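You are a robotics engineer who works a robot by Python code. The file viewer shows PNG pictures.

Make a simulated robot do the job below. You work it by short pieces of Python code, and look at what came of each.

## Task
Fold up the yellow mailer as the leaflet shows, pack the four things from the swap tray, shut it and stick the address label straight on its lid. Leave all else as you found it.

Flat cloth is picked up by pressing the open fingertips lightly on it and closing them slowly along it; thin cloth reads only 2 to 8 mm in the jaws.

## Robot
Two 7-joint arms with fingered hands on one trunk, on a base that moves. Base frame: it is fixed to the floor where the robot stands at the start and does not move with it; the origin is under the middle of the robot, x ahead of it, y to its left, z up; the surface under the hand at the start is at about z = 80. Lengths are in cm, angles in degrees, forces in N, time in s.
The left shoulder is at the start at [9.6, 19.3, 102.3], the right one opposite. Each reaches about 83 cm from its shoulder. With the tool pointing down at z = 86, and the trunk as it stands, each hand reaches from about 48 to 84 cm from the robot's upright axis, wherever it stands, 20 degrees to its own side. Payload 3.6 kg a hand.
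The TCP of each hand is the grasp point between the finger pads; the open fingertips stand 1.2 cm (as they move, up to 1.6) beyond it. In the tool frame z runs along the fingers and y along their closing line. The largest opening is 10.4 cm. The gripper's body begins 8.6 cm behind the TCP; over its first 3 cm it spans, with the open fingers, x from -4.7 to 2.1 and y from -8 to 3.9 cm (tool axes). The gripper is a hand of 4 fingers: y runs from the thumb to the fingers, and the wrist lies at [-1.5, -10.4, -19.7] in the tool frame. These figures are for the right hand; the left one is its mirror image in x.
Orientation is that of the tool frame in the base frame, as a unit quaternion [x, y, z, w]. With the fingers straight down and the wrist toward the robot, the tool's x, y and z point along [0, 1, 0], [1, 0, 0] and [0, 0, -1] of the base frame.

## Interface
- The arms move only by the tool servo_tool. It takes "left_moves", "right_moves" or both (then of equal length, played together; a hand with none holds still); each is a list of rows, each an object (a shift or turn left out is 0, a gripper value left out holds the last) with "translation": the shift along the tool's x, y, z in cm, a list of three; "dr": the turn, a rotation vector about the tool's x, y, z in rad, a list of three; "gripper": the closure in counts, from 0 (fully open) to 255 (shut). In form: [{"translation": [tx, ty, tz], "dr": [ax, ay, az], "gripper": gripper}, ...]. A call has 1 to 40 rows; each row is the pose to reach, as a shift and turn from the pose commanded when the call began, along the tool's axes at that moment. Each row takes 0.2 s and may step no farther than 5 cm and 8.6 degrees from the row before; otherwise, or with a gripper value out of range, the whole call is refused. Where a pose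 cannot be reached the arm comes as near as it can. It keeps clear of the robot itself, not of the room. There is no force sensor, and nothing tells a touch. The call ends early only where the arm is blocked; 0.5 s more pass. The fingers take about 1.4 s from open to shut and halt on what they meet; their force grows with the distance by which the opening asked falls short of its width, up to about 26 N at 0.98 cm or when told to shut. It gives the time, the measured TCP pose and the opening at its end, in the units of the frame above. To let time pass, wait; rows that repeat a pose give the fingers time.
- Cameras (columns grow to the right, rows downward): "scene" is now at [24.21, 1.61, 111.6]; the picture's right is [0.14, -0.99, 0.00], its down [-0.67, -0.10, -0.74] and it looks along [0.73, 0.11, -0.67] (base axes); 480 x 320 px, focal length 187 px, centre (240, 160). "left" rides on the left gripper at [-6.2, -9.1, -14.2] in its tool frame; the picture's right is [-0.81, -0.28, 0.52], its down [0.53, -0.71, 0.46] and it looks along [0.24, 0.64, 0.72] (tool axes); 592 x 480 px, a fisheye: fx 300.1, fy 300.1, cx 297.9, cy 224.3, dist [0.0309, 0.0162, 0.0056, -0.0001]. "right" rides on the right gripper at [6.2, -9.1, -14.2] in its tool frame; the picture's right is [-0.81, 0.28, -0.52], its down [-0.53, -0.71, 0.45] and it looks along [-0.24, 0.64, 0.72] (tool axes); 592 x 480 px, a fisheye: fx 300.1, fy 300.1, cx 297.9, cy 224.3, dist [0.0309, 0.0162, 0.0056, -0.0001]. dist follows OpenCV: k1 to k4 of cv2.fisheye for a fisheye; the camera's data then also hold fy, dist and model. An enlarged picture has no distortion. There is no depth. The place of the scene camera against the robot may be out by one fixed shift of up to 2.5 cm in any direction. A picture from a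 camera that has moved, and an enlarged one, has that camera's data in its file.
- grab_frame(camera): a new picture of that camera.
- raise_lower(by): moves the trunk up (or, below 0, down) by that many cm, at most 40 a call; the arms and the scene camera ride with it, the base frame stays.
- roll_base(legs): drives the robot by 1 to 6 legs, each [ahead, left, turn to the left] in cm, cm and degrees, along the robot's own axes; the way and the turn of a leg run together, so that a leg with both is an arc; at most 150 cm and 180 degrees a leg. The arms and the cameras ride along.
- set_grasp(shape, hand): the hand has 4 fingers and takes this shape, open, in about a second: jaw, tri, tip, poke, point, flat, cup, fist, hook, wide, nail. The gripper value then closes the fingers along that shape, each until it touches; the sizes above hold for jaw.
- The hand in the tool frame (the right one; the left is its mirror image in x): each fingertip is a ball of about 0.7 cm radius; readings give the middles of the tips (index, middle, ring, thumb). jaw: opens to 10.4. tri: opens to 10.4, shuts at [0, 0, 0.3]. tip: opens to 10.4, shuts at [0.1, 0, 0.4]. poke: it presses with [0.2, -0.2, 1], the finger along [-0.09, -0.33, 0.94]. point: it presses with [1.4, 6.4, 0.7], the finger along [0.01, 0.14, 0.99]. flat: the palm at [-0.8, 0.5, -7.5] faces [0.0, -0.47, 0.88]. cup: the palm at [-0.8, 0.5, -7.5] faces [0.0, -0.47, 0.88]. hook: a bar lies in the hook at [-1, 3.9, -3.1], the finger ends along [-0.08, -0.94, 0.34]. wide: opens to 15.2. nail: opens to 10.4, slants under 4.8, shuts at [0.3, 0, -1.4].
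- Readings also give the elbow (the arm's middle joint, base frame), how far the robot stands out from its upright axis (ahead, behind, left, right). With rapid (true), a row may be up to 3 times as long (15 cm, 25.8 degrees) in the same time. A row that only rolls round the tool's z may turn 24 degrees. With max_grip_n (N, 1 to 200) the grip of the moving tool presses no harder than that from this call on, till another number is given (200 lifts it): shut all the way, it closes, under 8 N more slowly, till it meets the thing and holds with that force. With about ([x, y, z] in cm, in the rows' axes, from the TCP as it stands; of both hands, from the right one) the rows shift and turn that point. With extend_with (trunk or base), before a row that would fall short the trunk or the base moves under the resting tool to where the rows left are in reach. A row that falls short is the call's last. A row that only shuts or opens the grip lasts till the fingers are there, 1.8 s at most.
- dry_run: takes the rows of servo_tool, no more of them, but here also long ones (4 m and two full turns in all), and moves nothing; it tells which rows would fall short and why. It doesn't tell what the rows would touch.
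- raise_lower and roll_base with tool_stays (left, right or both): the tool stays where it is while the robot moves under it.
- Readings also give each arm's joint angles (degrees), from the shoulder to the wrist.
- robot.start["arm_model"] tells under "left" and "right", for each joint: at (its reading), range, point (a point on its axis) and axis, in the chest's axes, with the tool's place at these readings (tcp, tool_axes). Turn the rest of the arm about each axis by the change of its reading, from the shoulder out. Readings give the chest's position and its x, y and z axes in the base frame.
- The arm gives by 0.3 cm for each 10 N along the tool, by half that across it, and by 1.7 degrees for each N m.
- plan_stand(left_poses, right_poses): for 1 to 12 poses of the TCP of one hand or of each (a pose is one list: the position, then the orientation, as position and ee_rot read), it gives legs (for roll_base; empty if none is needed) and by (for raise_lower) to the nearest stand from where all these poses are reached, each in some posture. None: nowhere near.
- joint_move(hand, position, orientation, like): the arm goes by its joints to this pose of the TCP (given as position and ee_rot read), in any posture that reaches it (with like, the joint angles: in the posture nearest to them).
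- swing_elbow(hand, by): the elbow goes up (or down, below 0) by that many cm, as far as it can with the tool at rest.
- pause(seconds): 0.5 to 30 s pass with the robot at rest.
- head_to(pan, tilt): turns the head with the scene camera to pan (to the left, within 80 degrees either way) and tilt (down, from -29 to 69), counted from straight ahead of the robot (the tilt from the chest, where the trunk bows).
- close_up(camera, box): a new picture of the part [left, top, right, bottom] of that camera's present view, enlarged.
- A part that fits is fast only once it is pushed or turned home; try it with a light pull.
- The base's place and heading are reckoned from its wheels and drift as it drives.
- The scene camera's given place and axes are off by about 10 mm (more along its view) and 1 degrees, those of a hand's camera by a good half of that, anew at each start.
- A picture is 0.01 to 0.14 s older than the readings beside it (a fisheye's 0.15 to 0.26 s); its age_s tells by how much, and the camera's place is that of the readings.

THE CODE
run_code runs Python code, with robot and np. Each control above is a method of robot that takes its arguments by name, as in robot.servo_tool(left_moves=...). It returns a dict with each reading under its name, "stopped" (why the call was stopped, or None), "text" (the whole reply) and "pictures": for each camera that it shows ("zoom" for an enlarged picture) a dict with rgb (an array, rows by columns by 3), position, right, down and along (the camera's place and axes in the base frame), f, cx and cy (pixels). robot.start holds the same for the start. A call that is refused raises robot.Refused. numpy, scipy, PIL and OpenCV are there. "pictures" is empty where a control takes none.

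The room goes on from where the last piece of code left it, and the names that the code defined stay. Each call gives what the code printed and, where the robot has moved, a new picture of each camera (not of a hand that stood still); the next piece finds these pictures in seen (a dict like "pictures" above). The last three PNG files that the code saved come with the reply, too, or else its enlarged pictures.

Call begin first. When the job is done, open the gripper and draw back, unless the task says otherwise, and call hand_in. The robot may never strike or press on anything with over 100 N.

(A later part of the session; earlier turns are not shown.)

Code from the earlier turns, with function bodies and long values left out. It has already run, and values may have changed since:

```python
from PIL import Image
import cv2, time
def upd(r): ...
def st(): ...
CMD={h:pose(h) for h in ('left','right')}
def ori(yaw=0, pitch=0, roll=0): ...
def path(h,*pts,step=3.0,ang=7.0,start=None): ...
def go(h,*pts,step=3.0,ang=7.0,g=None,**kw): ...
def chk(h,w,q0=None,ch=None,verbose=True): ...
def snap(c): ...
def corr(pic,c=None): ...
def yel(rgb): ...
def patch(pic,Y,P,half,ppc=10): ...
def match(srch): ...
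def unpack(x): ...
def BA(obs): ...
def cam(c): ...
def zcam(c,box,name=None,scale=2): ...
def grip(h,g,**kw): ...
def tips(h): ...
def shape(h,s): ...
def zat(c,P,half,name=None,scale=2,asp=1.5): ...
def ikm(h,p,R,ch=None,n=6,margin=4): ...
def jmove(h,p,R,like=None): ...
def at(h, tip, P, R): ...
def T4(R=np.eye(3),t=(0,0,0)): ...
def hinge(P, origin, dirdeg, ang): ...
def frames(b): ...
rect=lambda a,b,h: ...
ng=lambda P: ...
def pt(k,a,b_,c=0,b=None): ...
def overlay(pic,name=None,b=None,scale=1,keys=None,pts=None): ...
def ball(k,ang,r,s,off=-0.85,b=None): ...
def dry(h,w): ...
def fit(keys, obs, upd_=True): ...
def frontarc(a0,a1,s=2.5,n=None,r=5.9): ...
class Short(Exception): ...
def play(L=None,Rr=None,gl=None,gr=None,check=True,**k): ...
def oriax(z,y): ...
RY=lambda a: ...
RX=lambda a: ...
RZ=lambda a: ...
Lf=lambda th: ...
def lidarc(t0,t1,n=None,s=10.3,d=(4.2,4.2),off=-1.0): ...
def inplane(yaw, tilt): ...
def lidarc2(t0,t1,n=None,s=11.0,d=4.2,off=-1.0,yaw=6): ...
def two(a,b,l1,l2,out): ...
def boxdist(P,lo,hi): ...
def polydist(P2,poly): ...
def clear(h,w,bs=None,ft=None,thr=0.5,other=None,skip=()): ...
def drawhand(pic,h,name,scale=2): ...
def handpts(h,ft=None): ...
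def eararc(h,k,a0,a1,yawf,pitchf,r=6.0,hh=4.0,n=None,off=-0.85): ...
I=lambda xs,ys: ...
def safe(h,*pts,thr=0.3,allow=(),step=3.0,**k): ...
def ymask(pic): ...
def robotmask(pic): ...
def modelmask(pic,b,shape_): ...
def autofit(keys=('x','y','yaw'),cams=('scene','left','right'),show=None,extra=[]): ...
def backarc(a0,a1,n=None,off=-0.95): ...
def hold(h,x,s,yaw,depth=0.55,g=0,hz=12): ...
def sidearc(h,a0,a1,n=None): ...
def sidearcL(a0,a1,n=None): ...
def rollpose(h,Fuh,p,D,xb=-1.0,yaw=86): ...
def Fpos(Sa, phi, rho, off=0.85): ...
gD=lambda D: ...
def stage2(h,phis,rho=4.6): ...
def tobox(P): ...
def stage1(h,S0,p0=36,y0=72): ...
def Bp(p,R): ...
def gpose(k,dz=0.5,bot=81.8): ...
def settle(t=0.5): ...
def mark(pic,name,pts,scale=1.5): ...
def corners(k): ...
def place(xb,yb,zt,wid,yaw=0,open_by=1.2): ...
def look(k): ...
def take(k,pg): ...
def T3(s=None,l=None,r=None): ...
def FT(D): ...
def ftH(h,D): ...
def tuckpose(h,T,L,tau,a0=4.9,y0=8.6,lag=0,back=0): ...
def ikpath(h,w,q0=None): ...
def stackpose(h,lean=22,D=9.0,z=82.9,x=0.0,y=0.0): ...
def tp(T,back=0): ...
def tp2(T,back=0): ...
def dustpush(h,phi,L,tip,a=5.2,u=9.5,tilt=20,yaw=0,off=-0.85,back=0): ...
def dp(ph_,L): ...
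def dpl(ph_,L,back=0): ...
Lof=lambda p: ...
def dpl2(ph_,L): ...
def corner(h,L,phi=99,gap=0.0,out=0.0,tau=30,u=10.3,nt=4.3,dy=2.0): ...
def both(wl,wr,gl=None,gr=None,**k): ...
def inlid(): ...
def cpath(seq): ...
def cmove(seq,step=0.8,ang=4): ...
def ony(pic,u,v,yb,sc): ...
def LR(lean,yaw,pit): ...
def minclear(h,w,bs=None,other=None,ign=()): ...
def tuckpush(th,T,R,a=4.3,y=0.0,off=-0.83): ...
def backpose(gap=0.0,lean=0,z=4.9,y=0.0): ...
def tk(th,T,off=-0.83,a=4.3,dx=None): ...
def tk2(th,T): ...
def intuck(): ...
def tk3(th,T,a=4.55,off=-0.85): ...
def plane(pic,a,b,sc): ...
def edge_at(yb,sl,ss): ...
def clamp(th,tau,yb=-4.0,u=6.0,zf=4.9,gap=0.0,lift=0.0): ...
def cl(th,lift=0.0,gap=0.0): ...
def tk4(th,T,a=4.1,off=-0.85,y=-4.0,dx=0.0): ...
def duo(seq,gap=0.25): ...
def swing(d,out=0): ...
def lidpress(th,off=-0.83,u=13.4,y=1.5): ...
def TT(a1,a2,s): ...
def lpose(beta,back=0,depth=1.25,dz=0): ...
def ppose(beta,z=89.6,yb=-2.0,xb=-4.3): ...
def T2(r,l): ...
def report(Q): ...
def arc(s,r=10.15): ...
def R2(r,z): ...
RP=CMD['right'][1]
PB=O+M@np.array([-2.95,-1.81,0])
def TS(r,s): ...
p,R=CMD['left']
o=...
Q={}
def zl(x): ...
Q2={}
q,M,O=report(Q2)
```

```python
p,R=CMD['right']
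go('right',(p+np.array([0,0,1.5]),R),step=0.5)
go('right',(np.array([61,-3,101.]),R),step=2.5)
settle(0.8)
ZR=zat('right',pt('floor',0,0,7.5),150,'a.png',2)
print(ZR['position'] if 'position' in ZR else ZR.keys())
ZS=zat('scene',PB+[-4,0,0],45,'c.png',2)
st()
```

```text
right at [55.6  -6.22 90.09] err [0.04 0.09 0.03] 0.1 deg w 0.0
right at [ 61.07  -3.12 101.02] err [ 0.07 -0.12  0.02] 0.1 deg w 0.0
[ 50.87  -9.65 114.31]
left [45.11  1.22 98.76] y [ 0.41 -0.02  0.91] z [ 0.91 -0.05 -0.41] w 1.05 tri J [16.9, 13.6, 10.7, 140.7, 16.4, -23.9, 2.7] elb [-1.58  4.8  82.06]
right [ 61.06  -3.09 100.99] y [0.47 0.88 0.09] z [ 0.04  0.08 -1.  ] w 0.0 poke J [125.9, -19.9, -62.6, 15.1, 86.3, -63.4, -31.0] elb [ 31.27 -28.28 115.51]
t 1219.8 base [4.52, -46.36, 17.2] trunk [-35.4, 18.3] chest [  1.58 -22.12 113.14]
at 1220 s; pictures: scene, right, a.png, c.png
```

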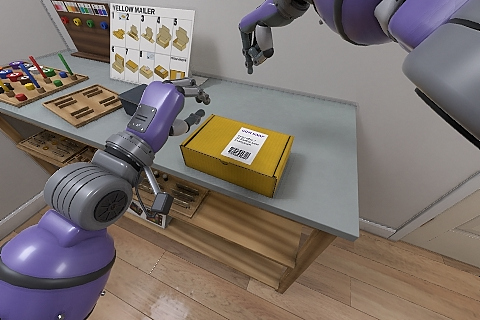

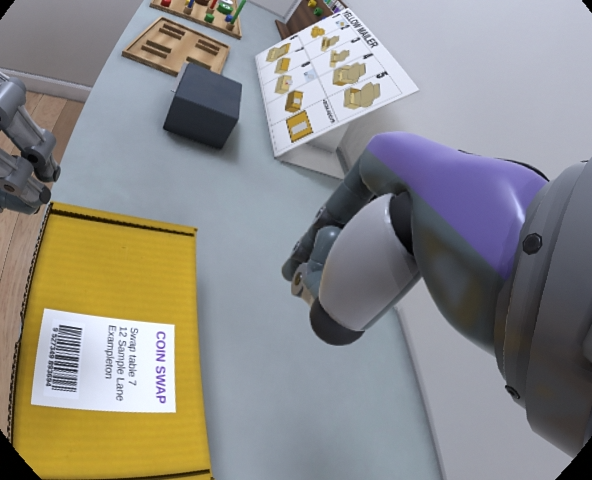

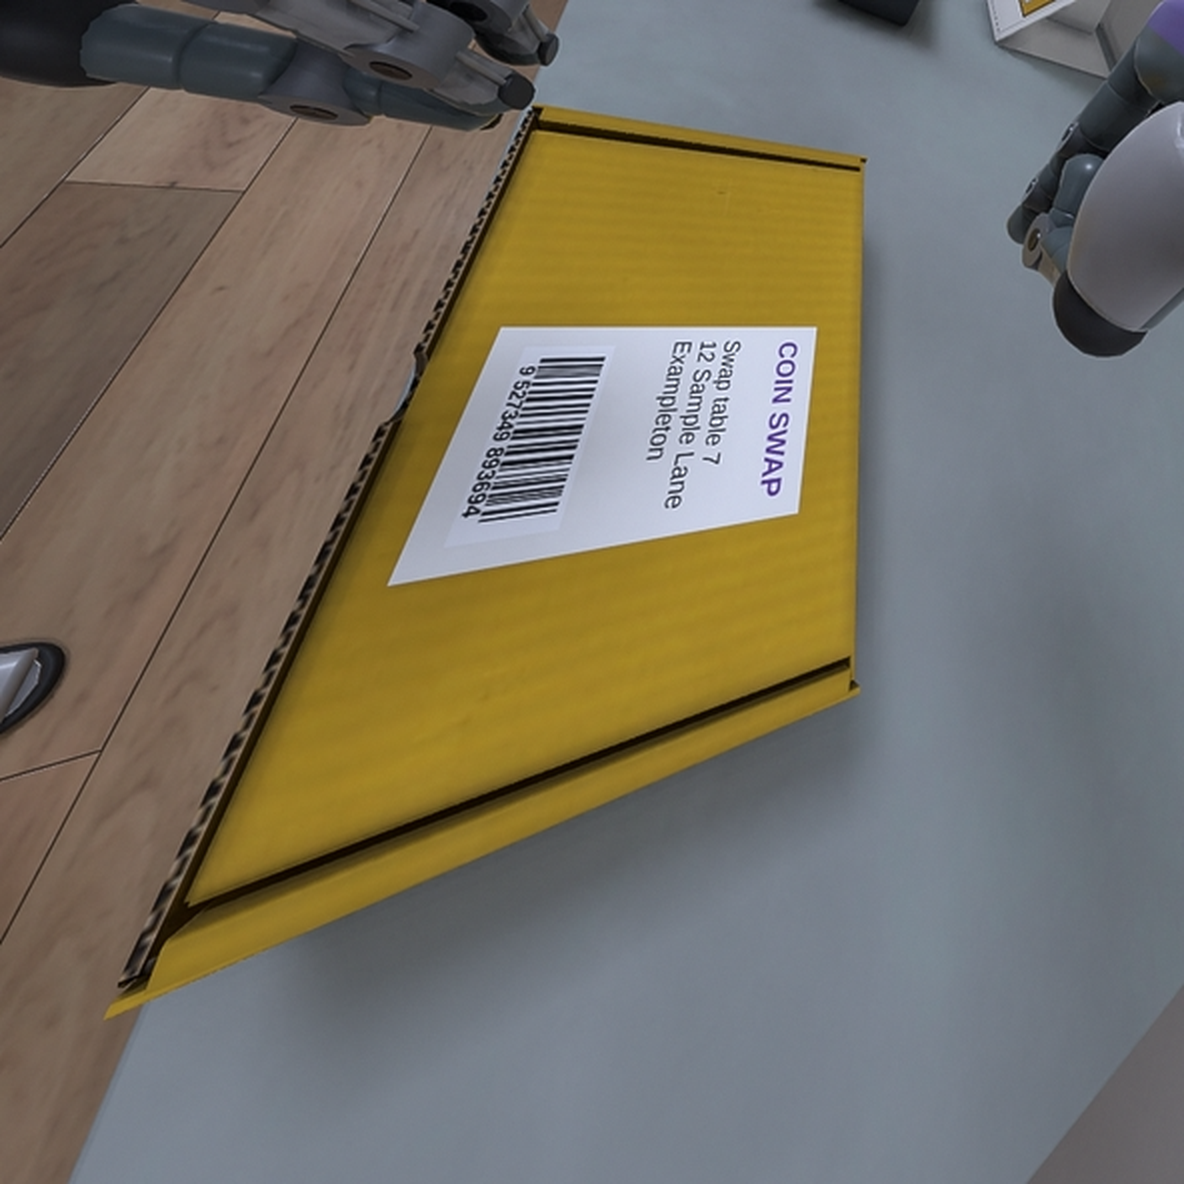

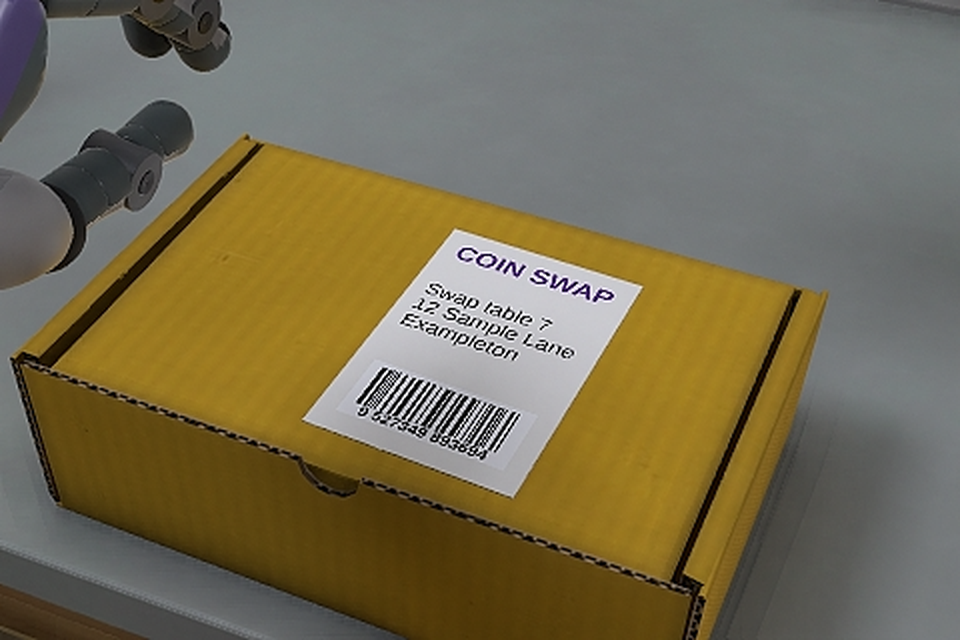

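```python
src=np.float32([[860,171],[851,656],[188,905],[535,130]])   # rear L, rear R, front R, front L
dst=np.float32([[7.45,11.05],[7.45,-11.05],[-7.45,-11.05],[-7.45,11.05]])
H=cv2.getPerspectiveTransform(src,dst)
lab=cv2.perspectiveTransform(np.float32([[[817,327],[798,513],[388,586],[500,326]]]),H)[0]
print(lab.round(2),lab.mean(0).round(2))
for i,j in ((1,2),(0,3)):
    d=lab[i]-lab[j]; print('side',np.linalg.norm(d).round(2),np.degrees(np.arctan2(d[1],d[0])).round(2))
for i,j in ((0,1),(3,2)):
    d=lab[i]-lab[j]; print('end',np.linalg.norm(d).round(2),np.degrees(np.arctan2(-d[0],d[1])).round(2))
A=np.array([[0,-35,500],[-35,0,350],[0,0,1.]])
im=np.asarray(Image.open('a.png'))
Image.fromarray(cv2.warpPerspective(im,A@H,(1000,700))).save('b.png')
```

```text
[[ 5.47  1.57]
 [ 5.17 -6.05]
 [-6.25 -5.65]
 [-6.04  2.02]] [-0.41 -2.03]
side 11.43 -1.96
side 11.52 -2.27
end 7.62 -2.3
end 7.68 -1.61
at 1220 s; pictures: b.png
```

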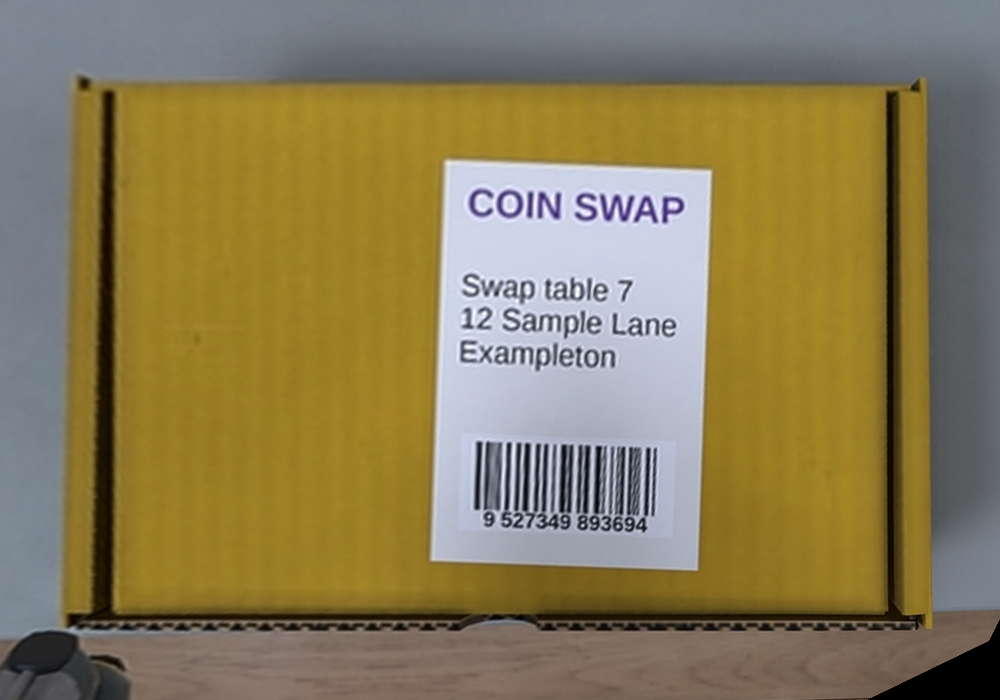

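```python
LC=np.mean([Q2[k] for k in ('RL','RR','FR','FL')],0); print(LC)
ya=np.radians(-3.2); lx=np.array([np.cos(ya),np.sin(ya),0]); ly=np.array([-lx[1],lx[0],0])
TK=np.array([0.26,-0.07,0.34])
def lp(a,b,dz=0):
    P=LC+a*lx+b*ly; P[2]=zl(P[0])+0.74+dz; return P
go('right',at('right',TK,lp(-4.3,0,5),RP),at('right',TK,lp(-4.3,0,0.8),RP),step=2.0)
for dz in (0.3,0.0,-0.2):
    go('right',at('right',TK,lp(-4.3,0,dz),RP),step=0.3)
    print(dz,(tips('right')[0]-lp(-4.3,0,dz)).round(2))
settle(0.5)
Z1=zat('scene',LC,30,'a.png',2)
go('right',at('right',TK,lp(-4.3,-0.4,-0.2),RP),step=0.14)
print((tips('right')[0]-lp(-4.3,0,-0.2)).round(2))
settle(0.5)
Z2=zat('scene',LC,30,'b.png',2)
```

```text
[50.86 -6.46 87.48]
right at [46.76 -6.37 89.13] err [-0.06 -0.06 -0.14] 0.2 deg w 0.0
right at [46.74 -6.43 88.81] err [-0.08 -0.12  0.04] 0.1 deg w 0.0
0.3 [-0.1   0.    0.12]
right at [46.74 -6.36 88.58] err [-0.08 -0.06  0.11] 0.1 deg w 0.0
0.0 [-0.1   0.06  0.19]
right at [46.67 -6.44 88.33] err [-0.15 -0.13  0.06] 0.1 deg w 0.0
-0.2 [-0.07 -0.06  0.11]
right at [46.82 -6.82 88.22] err [ 0.03 -0.11 -0.05] 0.1 deg w 0.0
[-0.08 -0.61  0.04]
at 1227 s; pictures: scene, right, a.png, b.png
```

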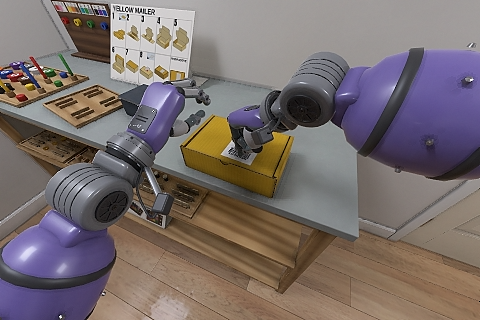

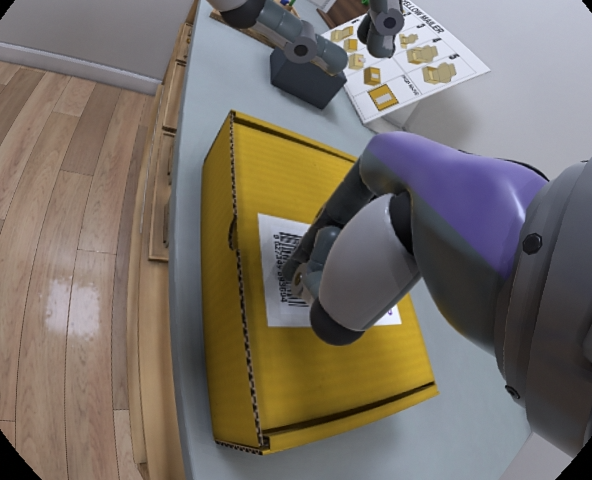

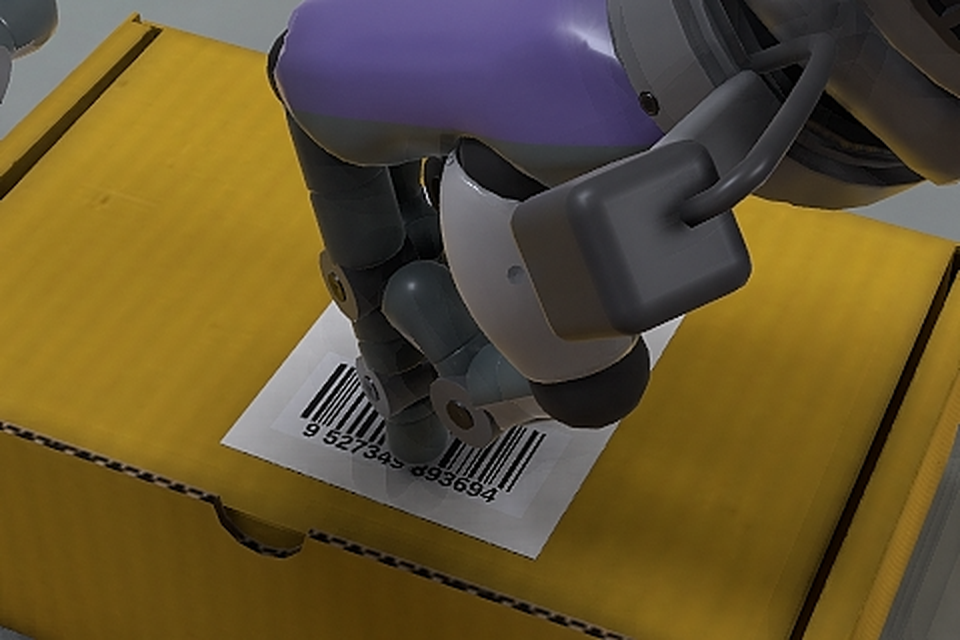

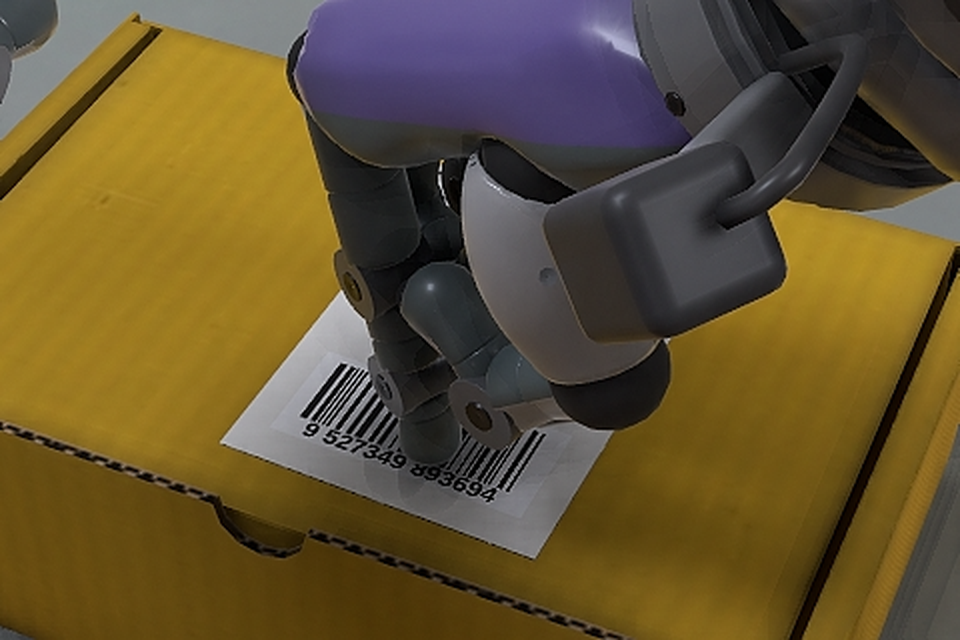

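```python
def cornerpos(z):
    im=np.asarray(z['rgb']).astype(np.float32); return im
ref=cornerpos(Z2)
def shift(z,box=(90,195,135,240)):
    a=cv2.cvtColor(ref,cv2.COLOR_RGB2BGR)[box[1]:box[3],box[0]:box[2],0]; b=cv2.cvtColor(cornerpos(z),cv2.COLOR_RGB2BGR)[box[1]:box[3],box[0]:box[2],0]
    wm=np.eye(2,3,dtype=np.float32)
    try: _,wm=cv2.findTransformECC(a,b,wm,cv2.MOTION_TRANSLATION)
    except Exception as e: return None
    return wm[:,2].round(2)
for dz in (-0.4,-0.55,-0.7):
    go('right',at('right',TK,lp(-4.3,-0.4,dz),RP),step=0.3)
    z=zat('scene',LC,30,'b.png',2)
    s=shift(z)
    print(dz,(tips('right')[0]-lp(-4.3,-0.4,dz)).round(2),s)
    if s is not None and np.hypot(*s)>0.7: break
ZR=zat('right',tips('right')[0],50,'a.png',1.5)
ZL=zat('left',tips('right')[0],50,'c.png',1.5)
```

```text
right at [46.76 -6.78 88.28] err [-0.04 -0.07  0.21] 0.3 deg w 0.0
-0.4 [ 0.04 -0.14  0.28] [0.03 0.2 ]
right at [46.75 -6.78 88.26] err [-0.05 -0.08  0.34] 0.4 deg w 0.0
-0.55 [ 0.03 -0.15  0.41] [-0.05  0.07]
right at [46.77 -6.74 88.29] err [-0.02 -0.03  0.52] 0.5 deg w 0.0
-0.7 [ 0.05 -0.1   0.59] [0.09 0.24]
at 1228 s; pictures: scene, b.png, a.png, c.png
```

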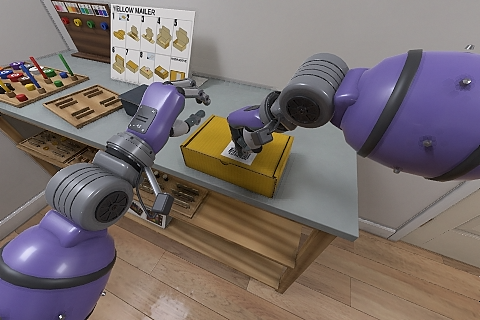

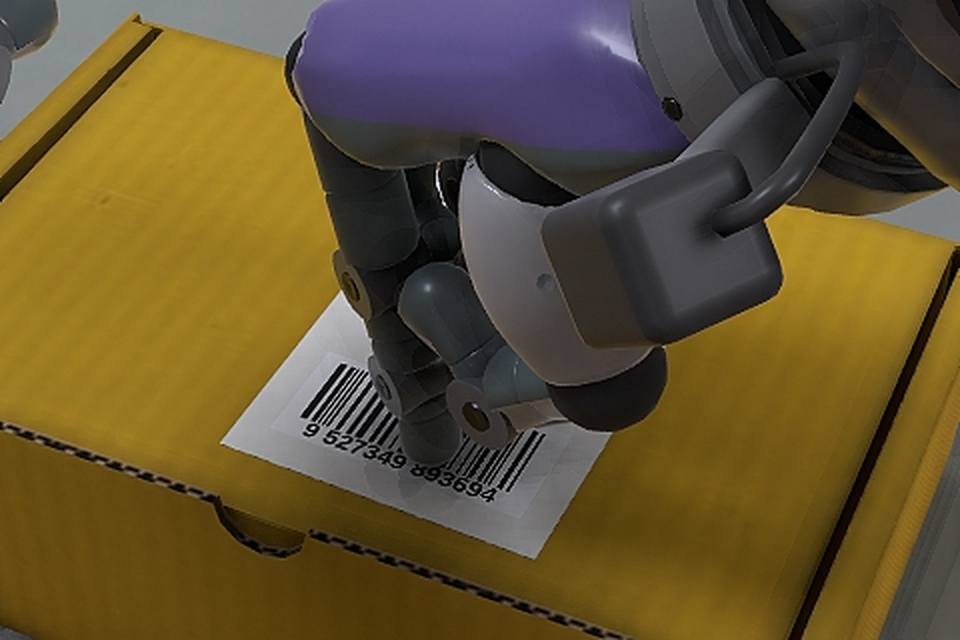

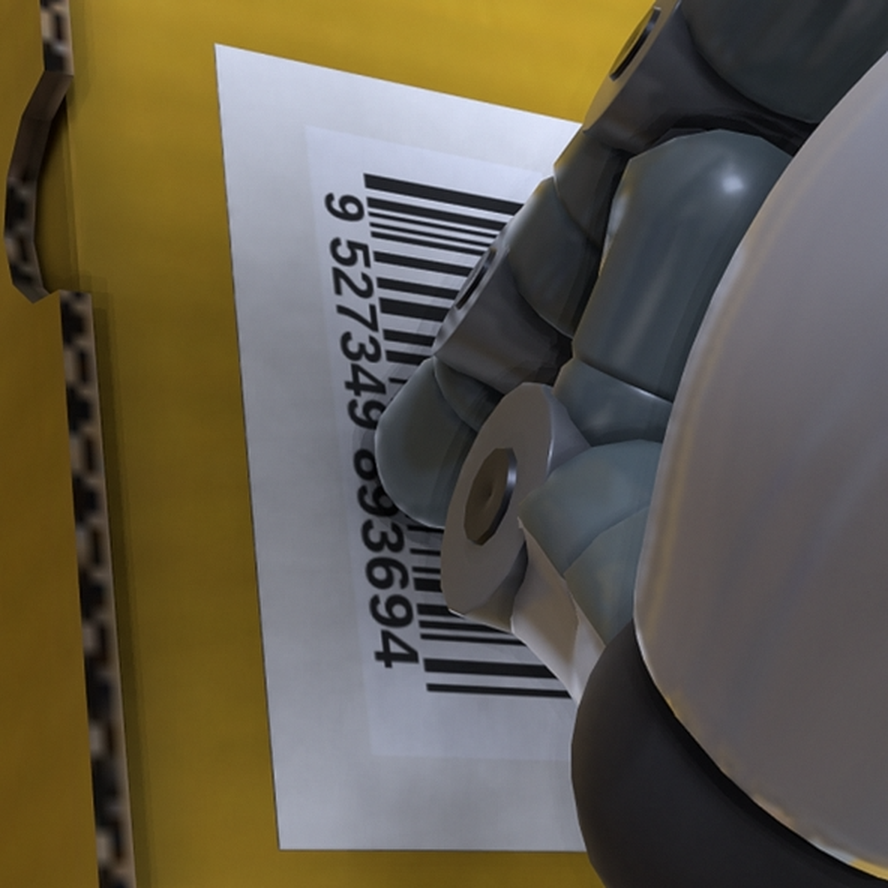

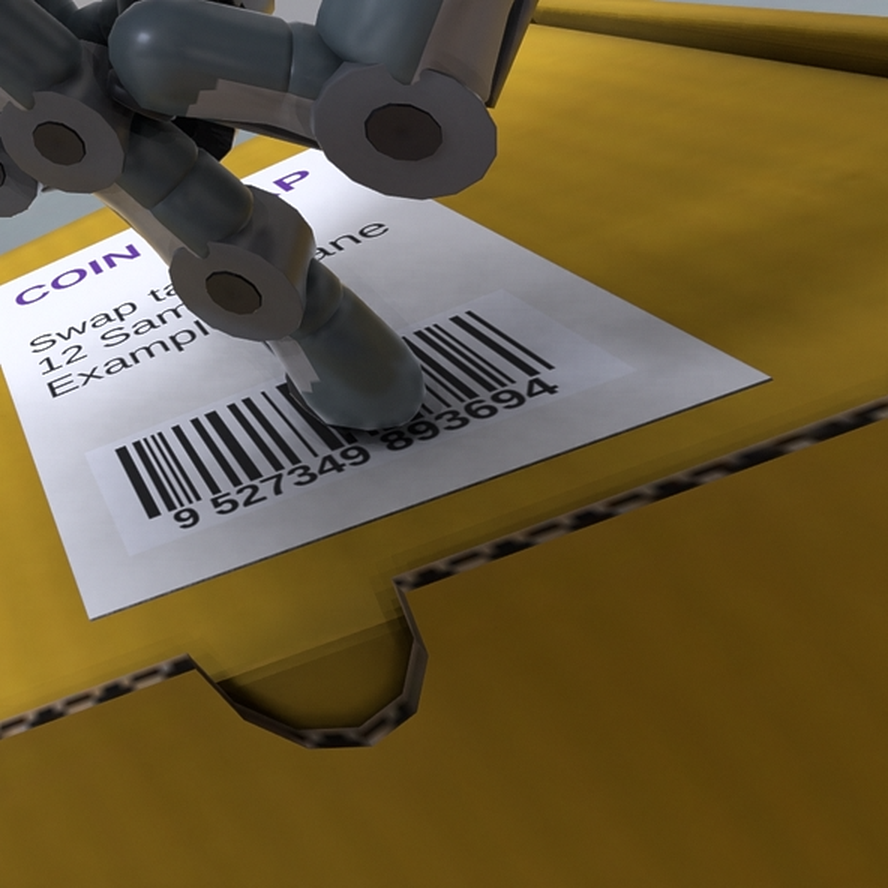

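```python
go('right',at('right',TK,lp(-4.3,-0.4,1.2),RP),step=0.8)
for a,b in ((-4.6,2.7),(-4.6,-2.7),(0,-2.7),(0,0),(0,2.7),(4.6,2.7),(4.6,0),(4.6,-2.7)):
    dz=-0.5+0.012*a
    w=path('right',at('right',TK,lp(a,b,1.2),RP),step=2.0)
    w+=[at('right',TK,lp(a,b,z),RP) for z in (0.6,0.2,-0.1,dz,dz,dz,dz)]
    play(Rr=w,quiet=True)
    print(a,b,(tips('right')[0]-lp(a,b,dz)).round(2))
    go('right',at('right',TK,lp(a,b,1.2),RP),step=0.8,quiet=True)
settle(0.5)
Z3=zat('scene',LC,45,'a.png',2)
st()
```

```text
right at [46.92 -6.84 89.71] err [ 0.12 -0.13  0.04] 0.3 deg w 0.0
-4.6 2.7 [ 0.19 -0.11  0.4 ]
-4.6 -2.7 [ 0.1  -0.08  0.34]
right at [51.01 -9.35 88.46] err [ 0.05 -0.11  0.4 ] 0.4 deg w 0.0
0 -2.7 [-0.09 -0.2   0.48]
0 0 [-0.03 -0.2   0.29]
right at [51.32 -3.84 88.47] err [0.06 0.01 0.4 ] 0.4 deg w 0.0
0 2.7 [0.11 0.05 0.45]
4.6 2.7 [-0.08 -0.07  0.25]
right at [55.75 -7.03 88.64] err [ 0.05 -0.22  0.41] 0.6 deg w 0.0
4.6 0 [-0.   -0.12  0.47]
right at [55.63 -9.64 88.77] err [ 0.08 -0.14  0.54] 0.3 deg w 0.0
4.6 -2.7 [ 0.07 -0.1   0.57]
left [45.11  1.18 98.73] y [ 0.41 -0.02  0.91] z [ 0.91 -0.05 -0.41] w 1.05 tri J [16.7, 13.6, 10.6, 140.5, 16.3, -23.5, 2.7] elb [-1.71  4.89 82.03]
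right [55.52 -9.74 89.81] y [0.47 0.88 0.09] z [ 0.04  0.08 -1.  ] w 0.0 poke J [114.3, 11.3, -85.7, 71.4, 84.1, -48.5, -2.6] elb [ 34.22 -44.43 108.78]
t 1255.6 base [4.52, -46.36, 17.2] trunk [-35.4, 18.3] chest [  1.52 -22.14 113.28]
at 1256 s; pictures: scene, right, a.png
```

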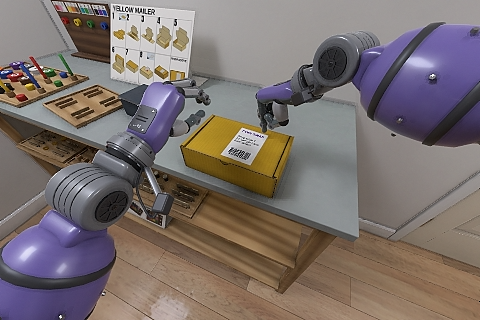

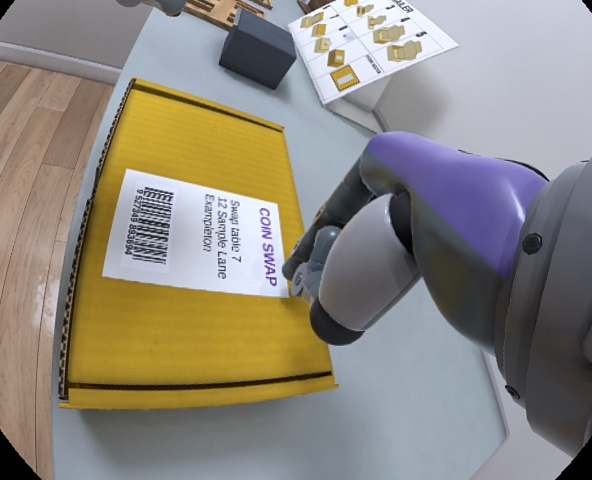

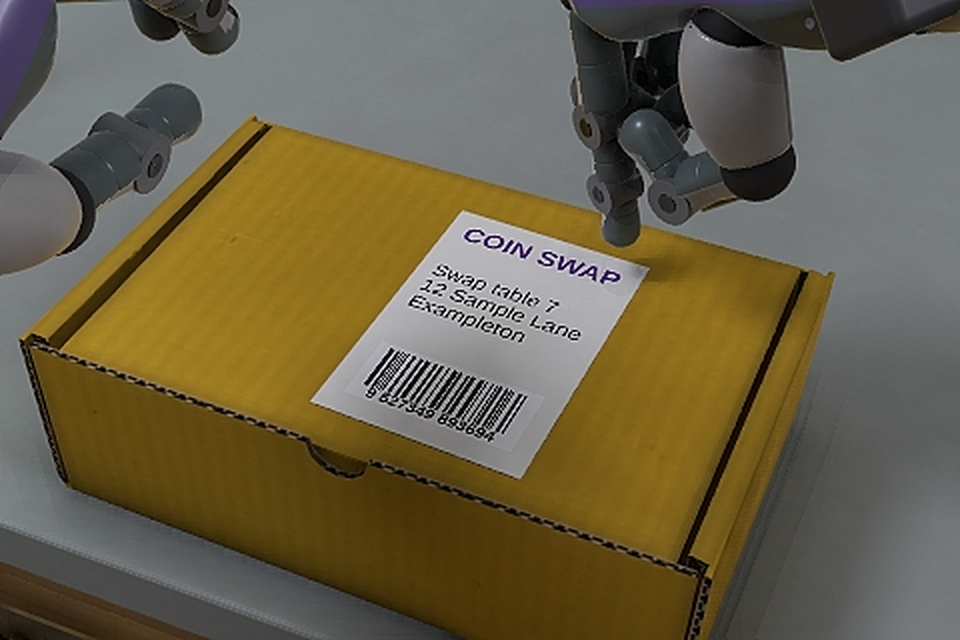

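```python
go('right',at('right',TK,lp(-1,0,1.2),RP),step=2.0,quiet=True)
play(Rr=[at('right',TK,lp(-1,0,z),RP) for z in (0.6,0.2,-0.1,-0.4,-0.4)])
t0=tips('right')[0]
go('right',at('right',TK,lp(-0.1,0,-0.4),RP),step=0.2)
print('tip moved',(tips('right')[0]-t0).round(2))
go('right',at('right',TK,lp(-0.1,0,1.5),RP),step=0.6,quiet=True)
go('right',(np.array([60.1,-9,100.]),RP),step=2.5)
settle(0.8)
Z4=zat('scene',LC,45,'a.png',2)
ZR=zat('right',pt('floor',0,0,7.5),150,'b.png',2)
st()
```

```text
right at [50.17 -6.52 88.39] err [ 0.06 -0.03  0.25] 0.3 deg w 0.0
right at [50.97 -6.6  88.52] err [-0.05 -0.06  0.35] 0.3 deg w 0.0
tip moved [ 0.76 -0.21  0.17]
right at [ 60.09  -9.2  100.01] err [-0.01 -0.2   0.01] 0.2 deg w 0.0
left [45.11  1.18 98.73] y [ 0.4  -0.02  0.91] z [ 0.91 -0.05 -0.4 ] w 1.05 tri J [17.1, 13.6, 10.7, 140.8, 16.3, -24.1, 2.8] elb [-1.67  4.69 82.06]
right [ 60.1   -9.21 100.  ] y [0.47 0.88 0.09] z [ 0.05  0.07 -1.  ] w 0.0 poke J [123.5, 2.2, -77.9, 50.4, 94.4, -59.8, -15.9] elb [ 34.48 -39.89 113.56]
t 1263.5 base [4.52, -46.36, 17.2] trunk [-35.4, 18.3] chest [  1.61 -22.2  113.02]
at 1263 s; pictures: scene, right, a.png, b.png
```

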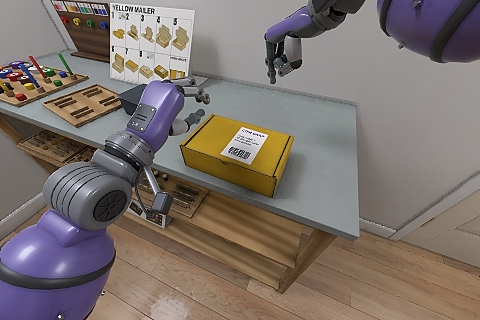

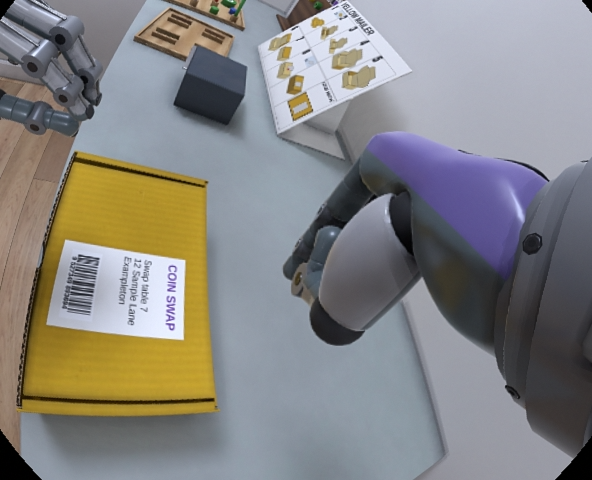

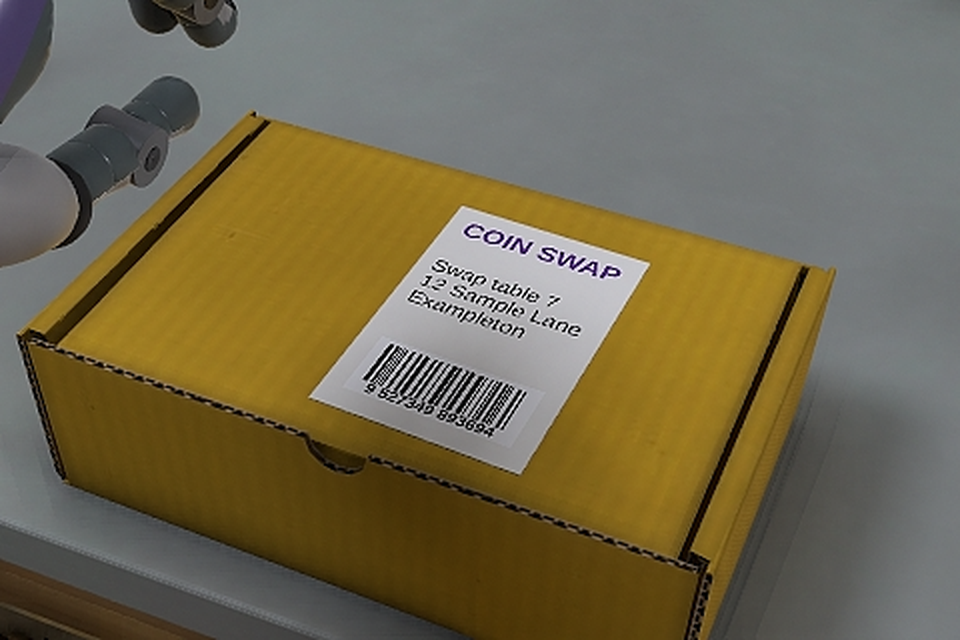

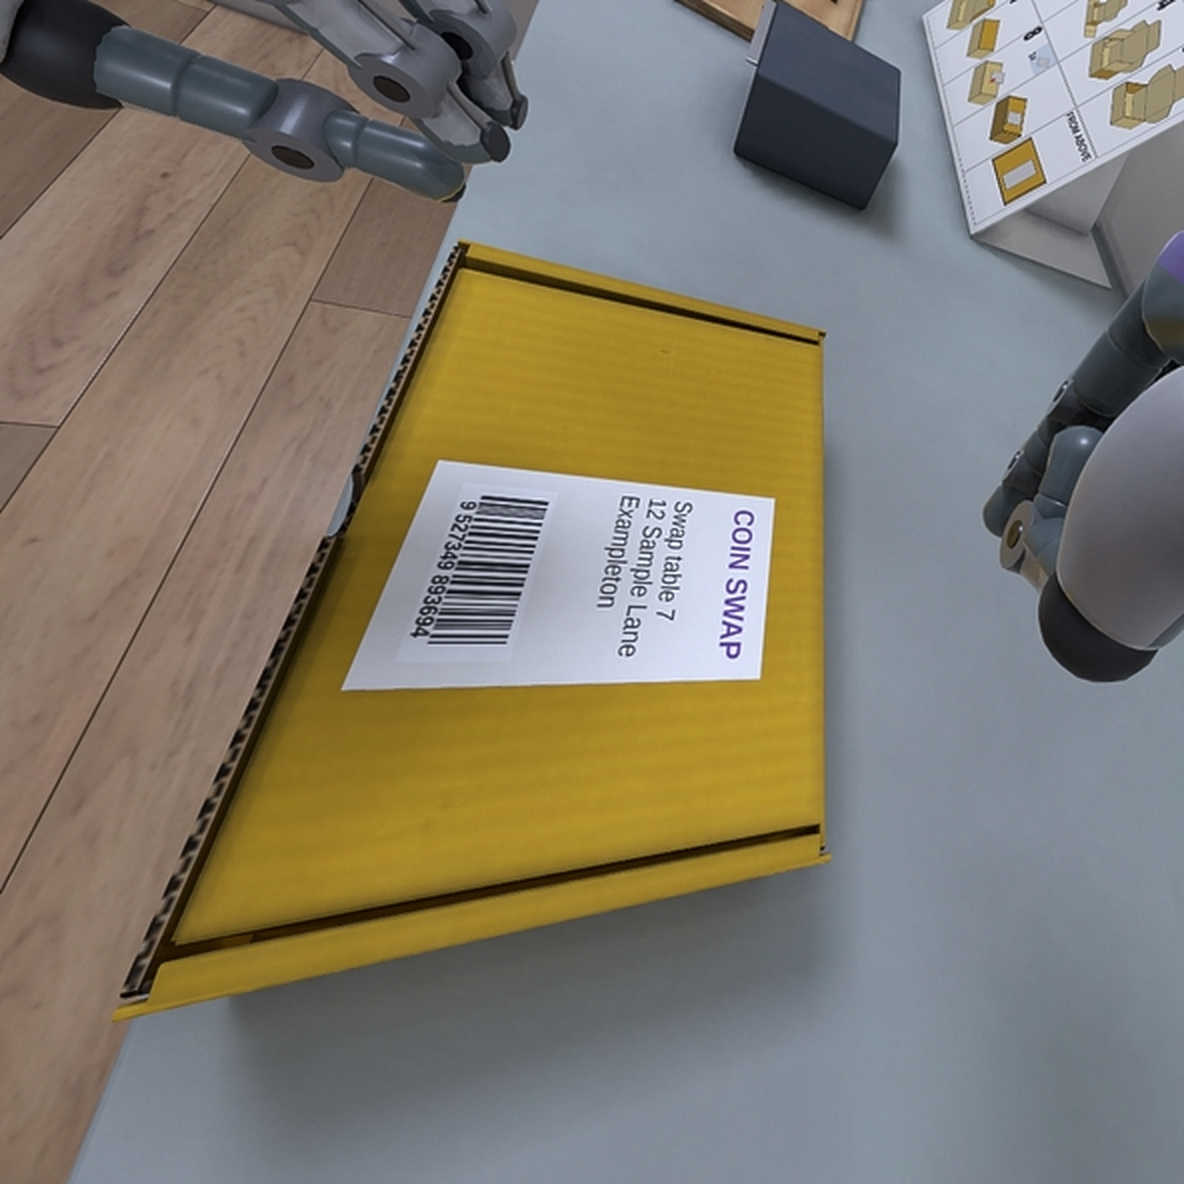

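```python
src=np.float32([[821,346],[821,823],[174,942],[463,269]])
H=cv2.getPerspectiveTransform(src,dst)
lab=cv2.perspectiveTransform(np.float32([[[775,499],[760,678],[341,690],[439,460]]]),H)[0]
print(lab.round(2),lab.mean(0).round(2))
for i,j in ((1,2),(0,3)):
    d=lab[i]-lab[j]; print('side',np.linalg.norm(d).round(2),np.degrees(np.arctan2(d[1],d[0])).round(2))
wr=path('right',(np.array([57,-24,106.]),RP),step=2.5)
clear('right',wr,thr=3)
play(Rr=wr)
p,R=CMD['left']
wl=path('left',(p+np.array([4,8,7]),R),step=2.0)
clear('left',wl,thr=3)
play(L=wl)
st()
```

```text
[[ 5.41  1.6 ]
 [ 5.14 -5.99]
 [-6.27 -5.63]
 [-6.01  2.03]] [-0.43 -2.  ]
side 11.42 -1.79
side 11.42 -2.13
right 7 rows; near: {}
right at [ 57.01 -24.35 105.96] err [ 0.01 -0.35 -0.04] 0.4 deg w 0.0
left 6 rows; near: {}
left at [ 49.14   8.97 105.79] err [-0.19 -0.25  0.09] 0.1 deg w 1.05
left [ 49.14   8.97 105.79] y [ 0.41 -0.02  0.91] z [ 0.91 -0.05 -0.41] w 1.05 tri J [29.6, 30.5, 20.3, 133.6, 29.6, -32.1, 9.8] elb [ 4.8  13.58 85.68]
right [ 57.03 -24.3  105.94] y [0.47 0.88 0.09] z [ 0.05  0.07 -1.  ] w 0.0 poke J [126.5, 28.5, -74.2, 75.2, 100.1, -67.8, -14.9] elb [ 32.05 -53.8  115.1 ]
t 1266.9 base [4.52, -46.36, 17.2] trunk [-35.4, 18.3] chest [  1.58 -22.19 113.13]
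at 1267 s; pictures: scene, right, left
```

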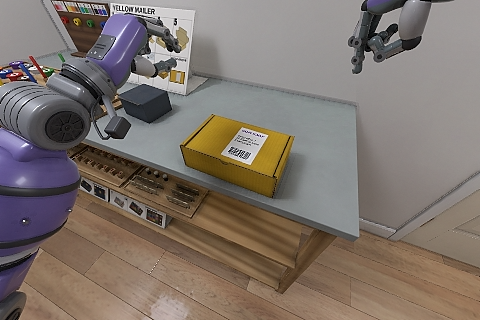

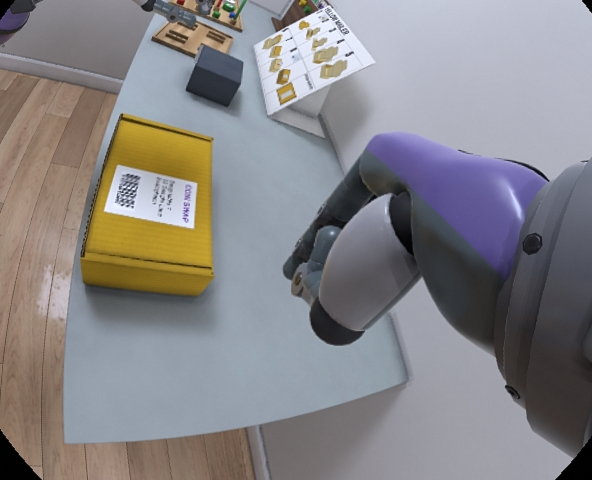

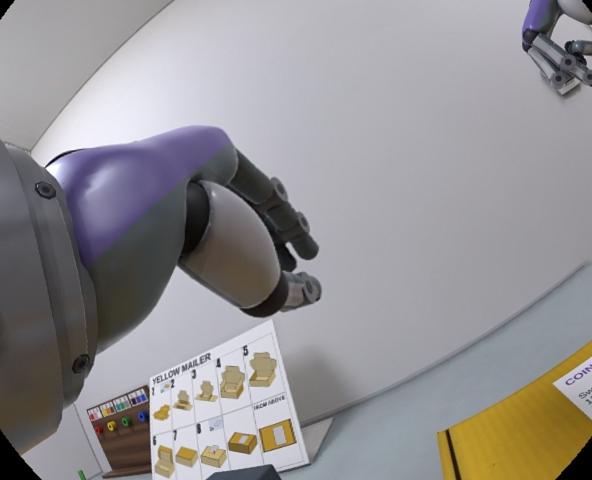

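```python
shape('right','jaw'); shape('left','jaw')
upd(robot.pause(seconds=10))
st()
Z5=zat('scene',pt('floor',0,0,4),50,'a.png',2)
z=zat('left',np.array([80,36,93.]),95,'b.png',2)
z=zat('right',pt('floor',0,0,4),95,'c.png',1.8)
```

```text
left [ 49.13   9.1  105.77] y [ 0.4  -0.02  0.91] z [ 0.91 -0.05 -0.4 ] w 9.7 jaw J [29.7, 30.5, 20.3, 133.6, 29.5, -32.1, 9.7] elb [ 4.96 13.63 85.71]
right [ 57.1  -24.21 105.93] y [0.47 0.88 0.09] z [ 0.05  0.07 -1.  ] w 9.84 jaw J [126.5, 28.5, -74.2, 75.1, 100.1, -67.9, -15.0] elb [ 32.05 -53.8  115.1 ]
t 1278.8 base [4.52, -46.36, 17.2] trunk [-35.4, 18.3] chest [  1.58 -22.19 113.13]
at 1282 s; pictures: scene, right, left, a.png, b.png, c.png
```

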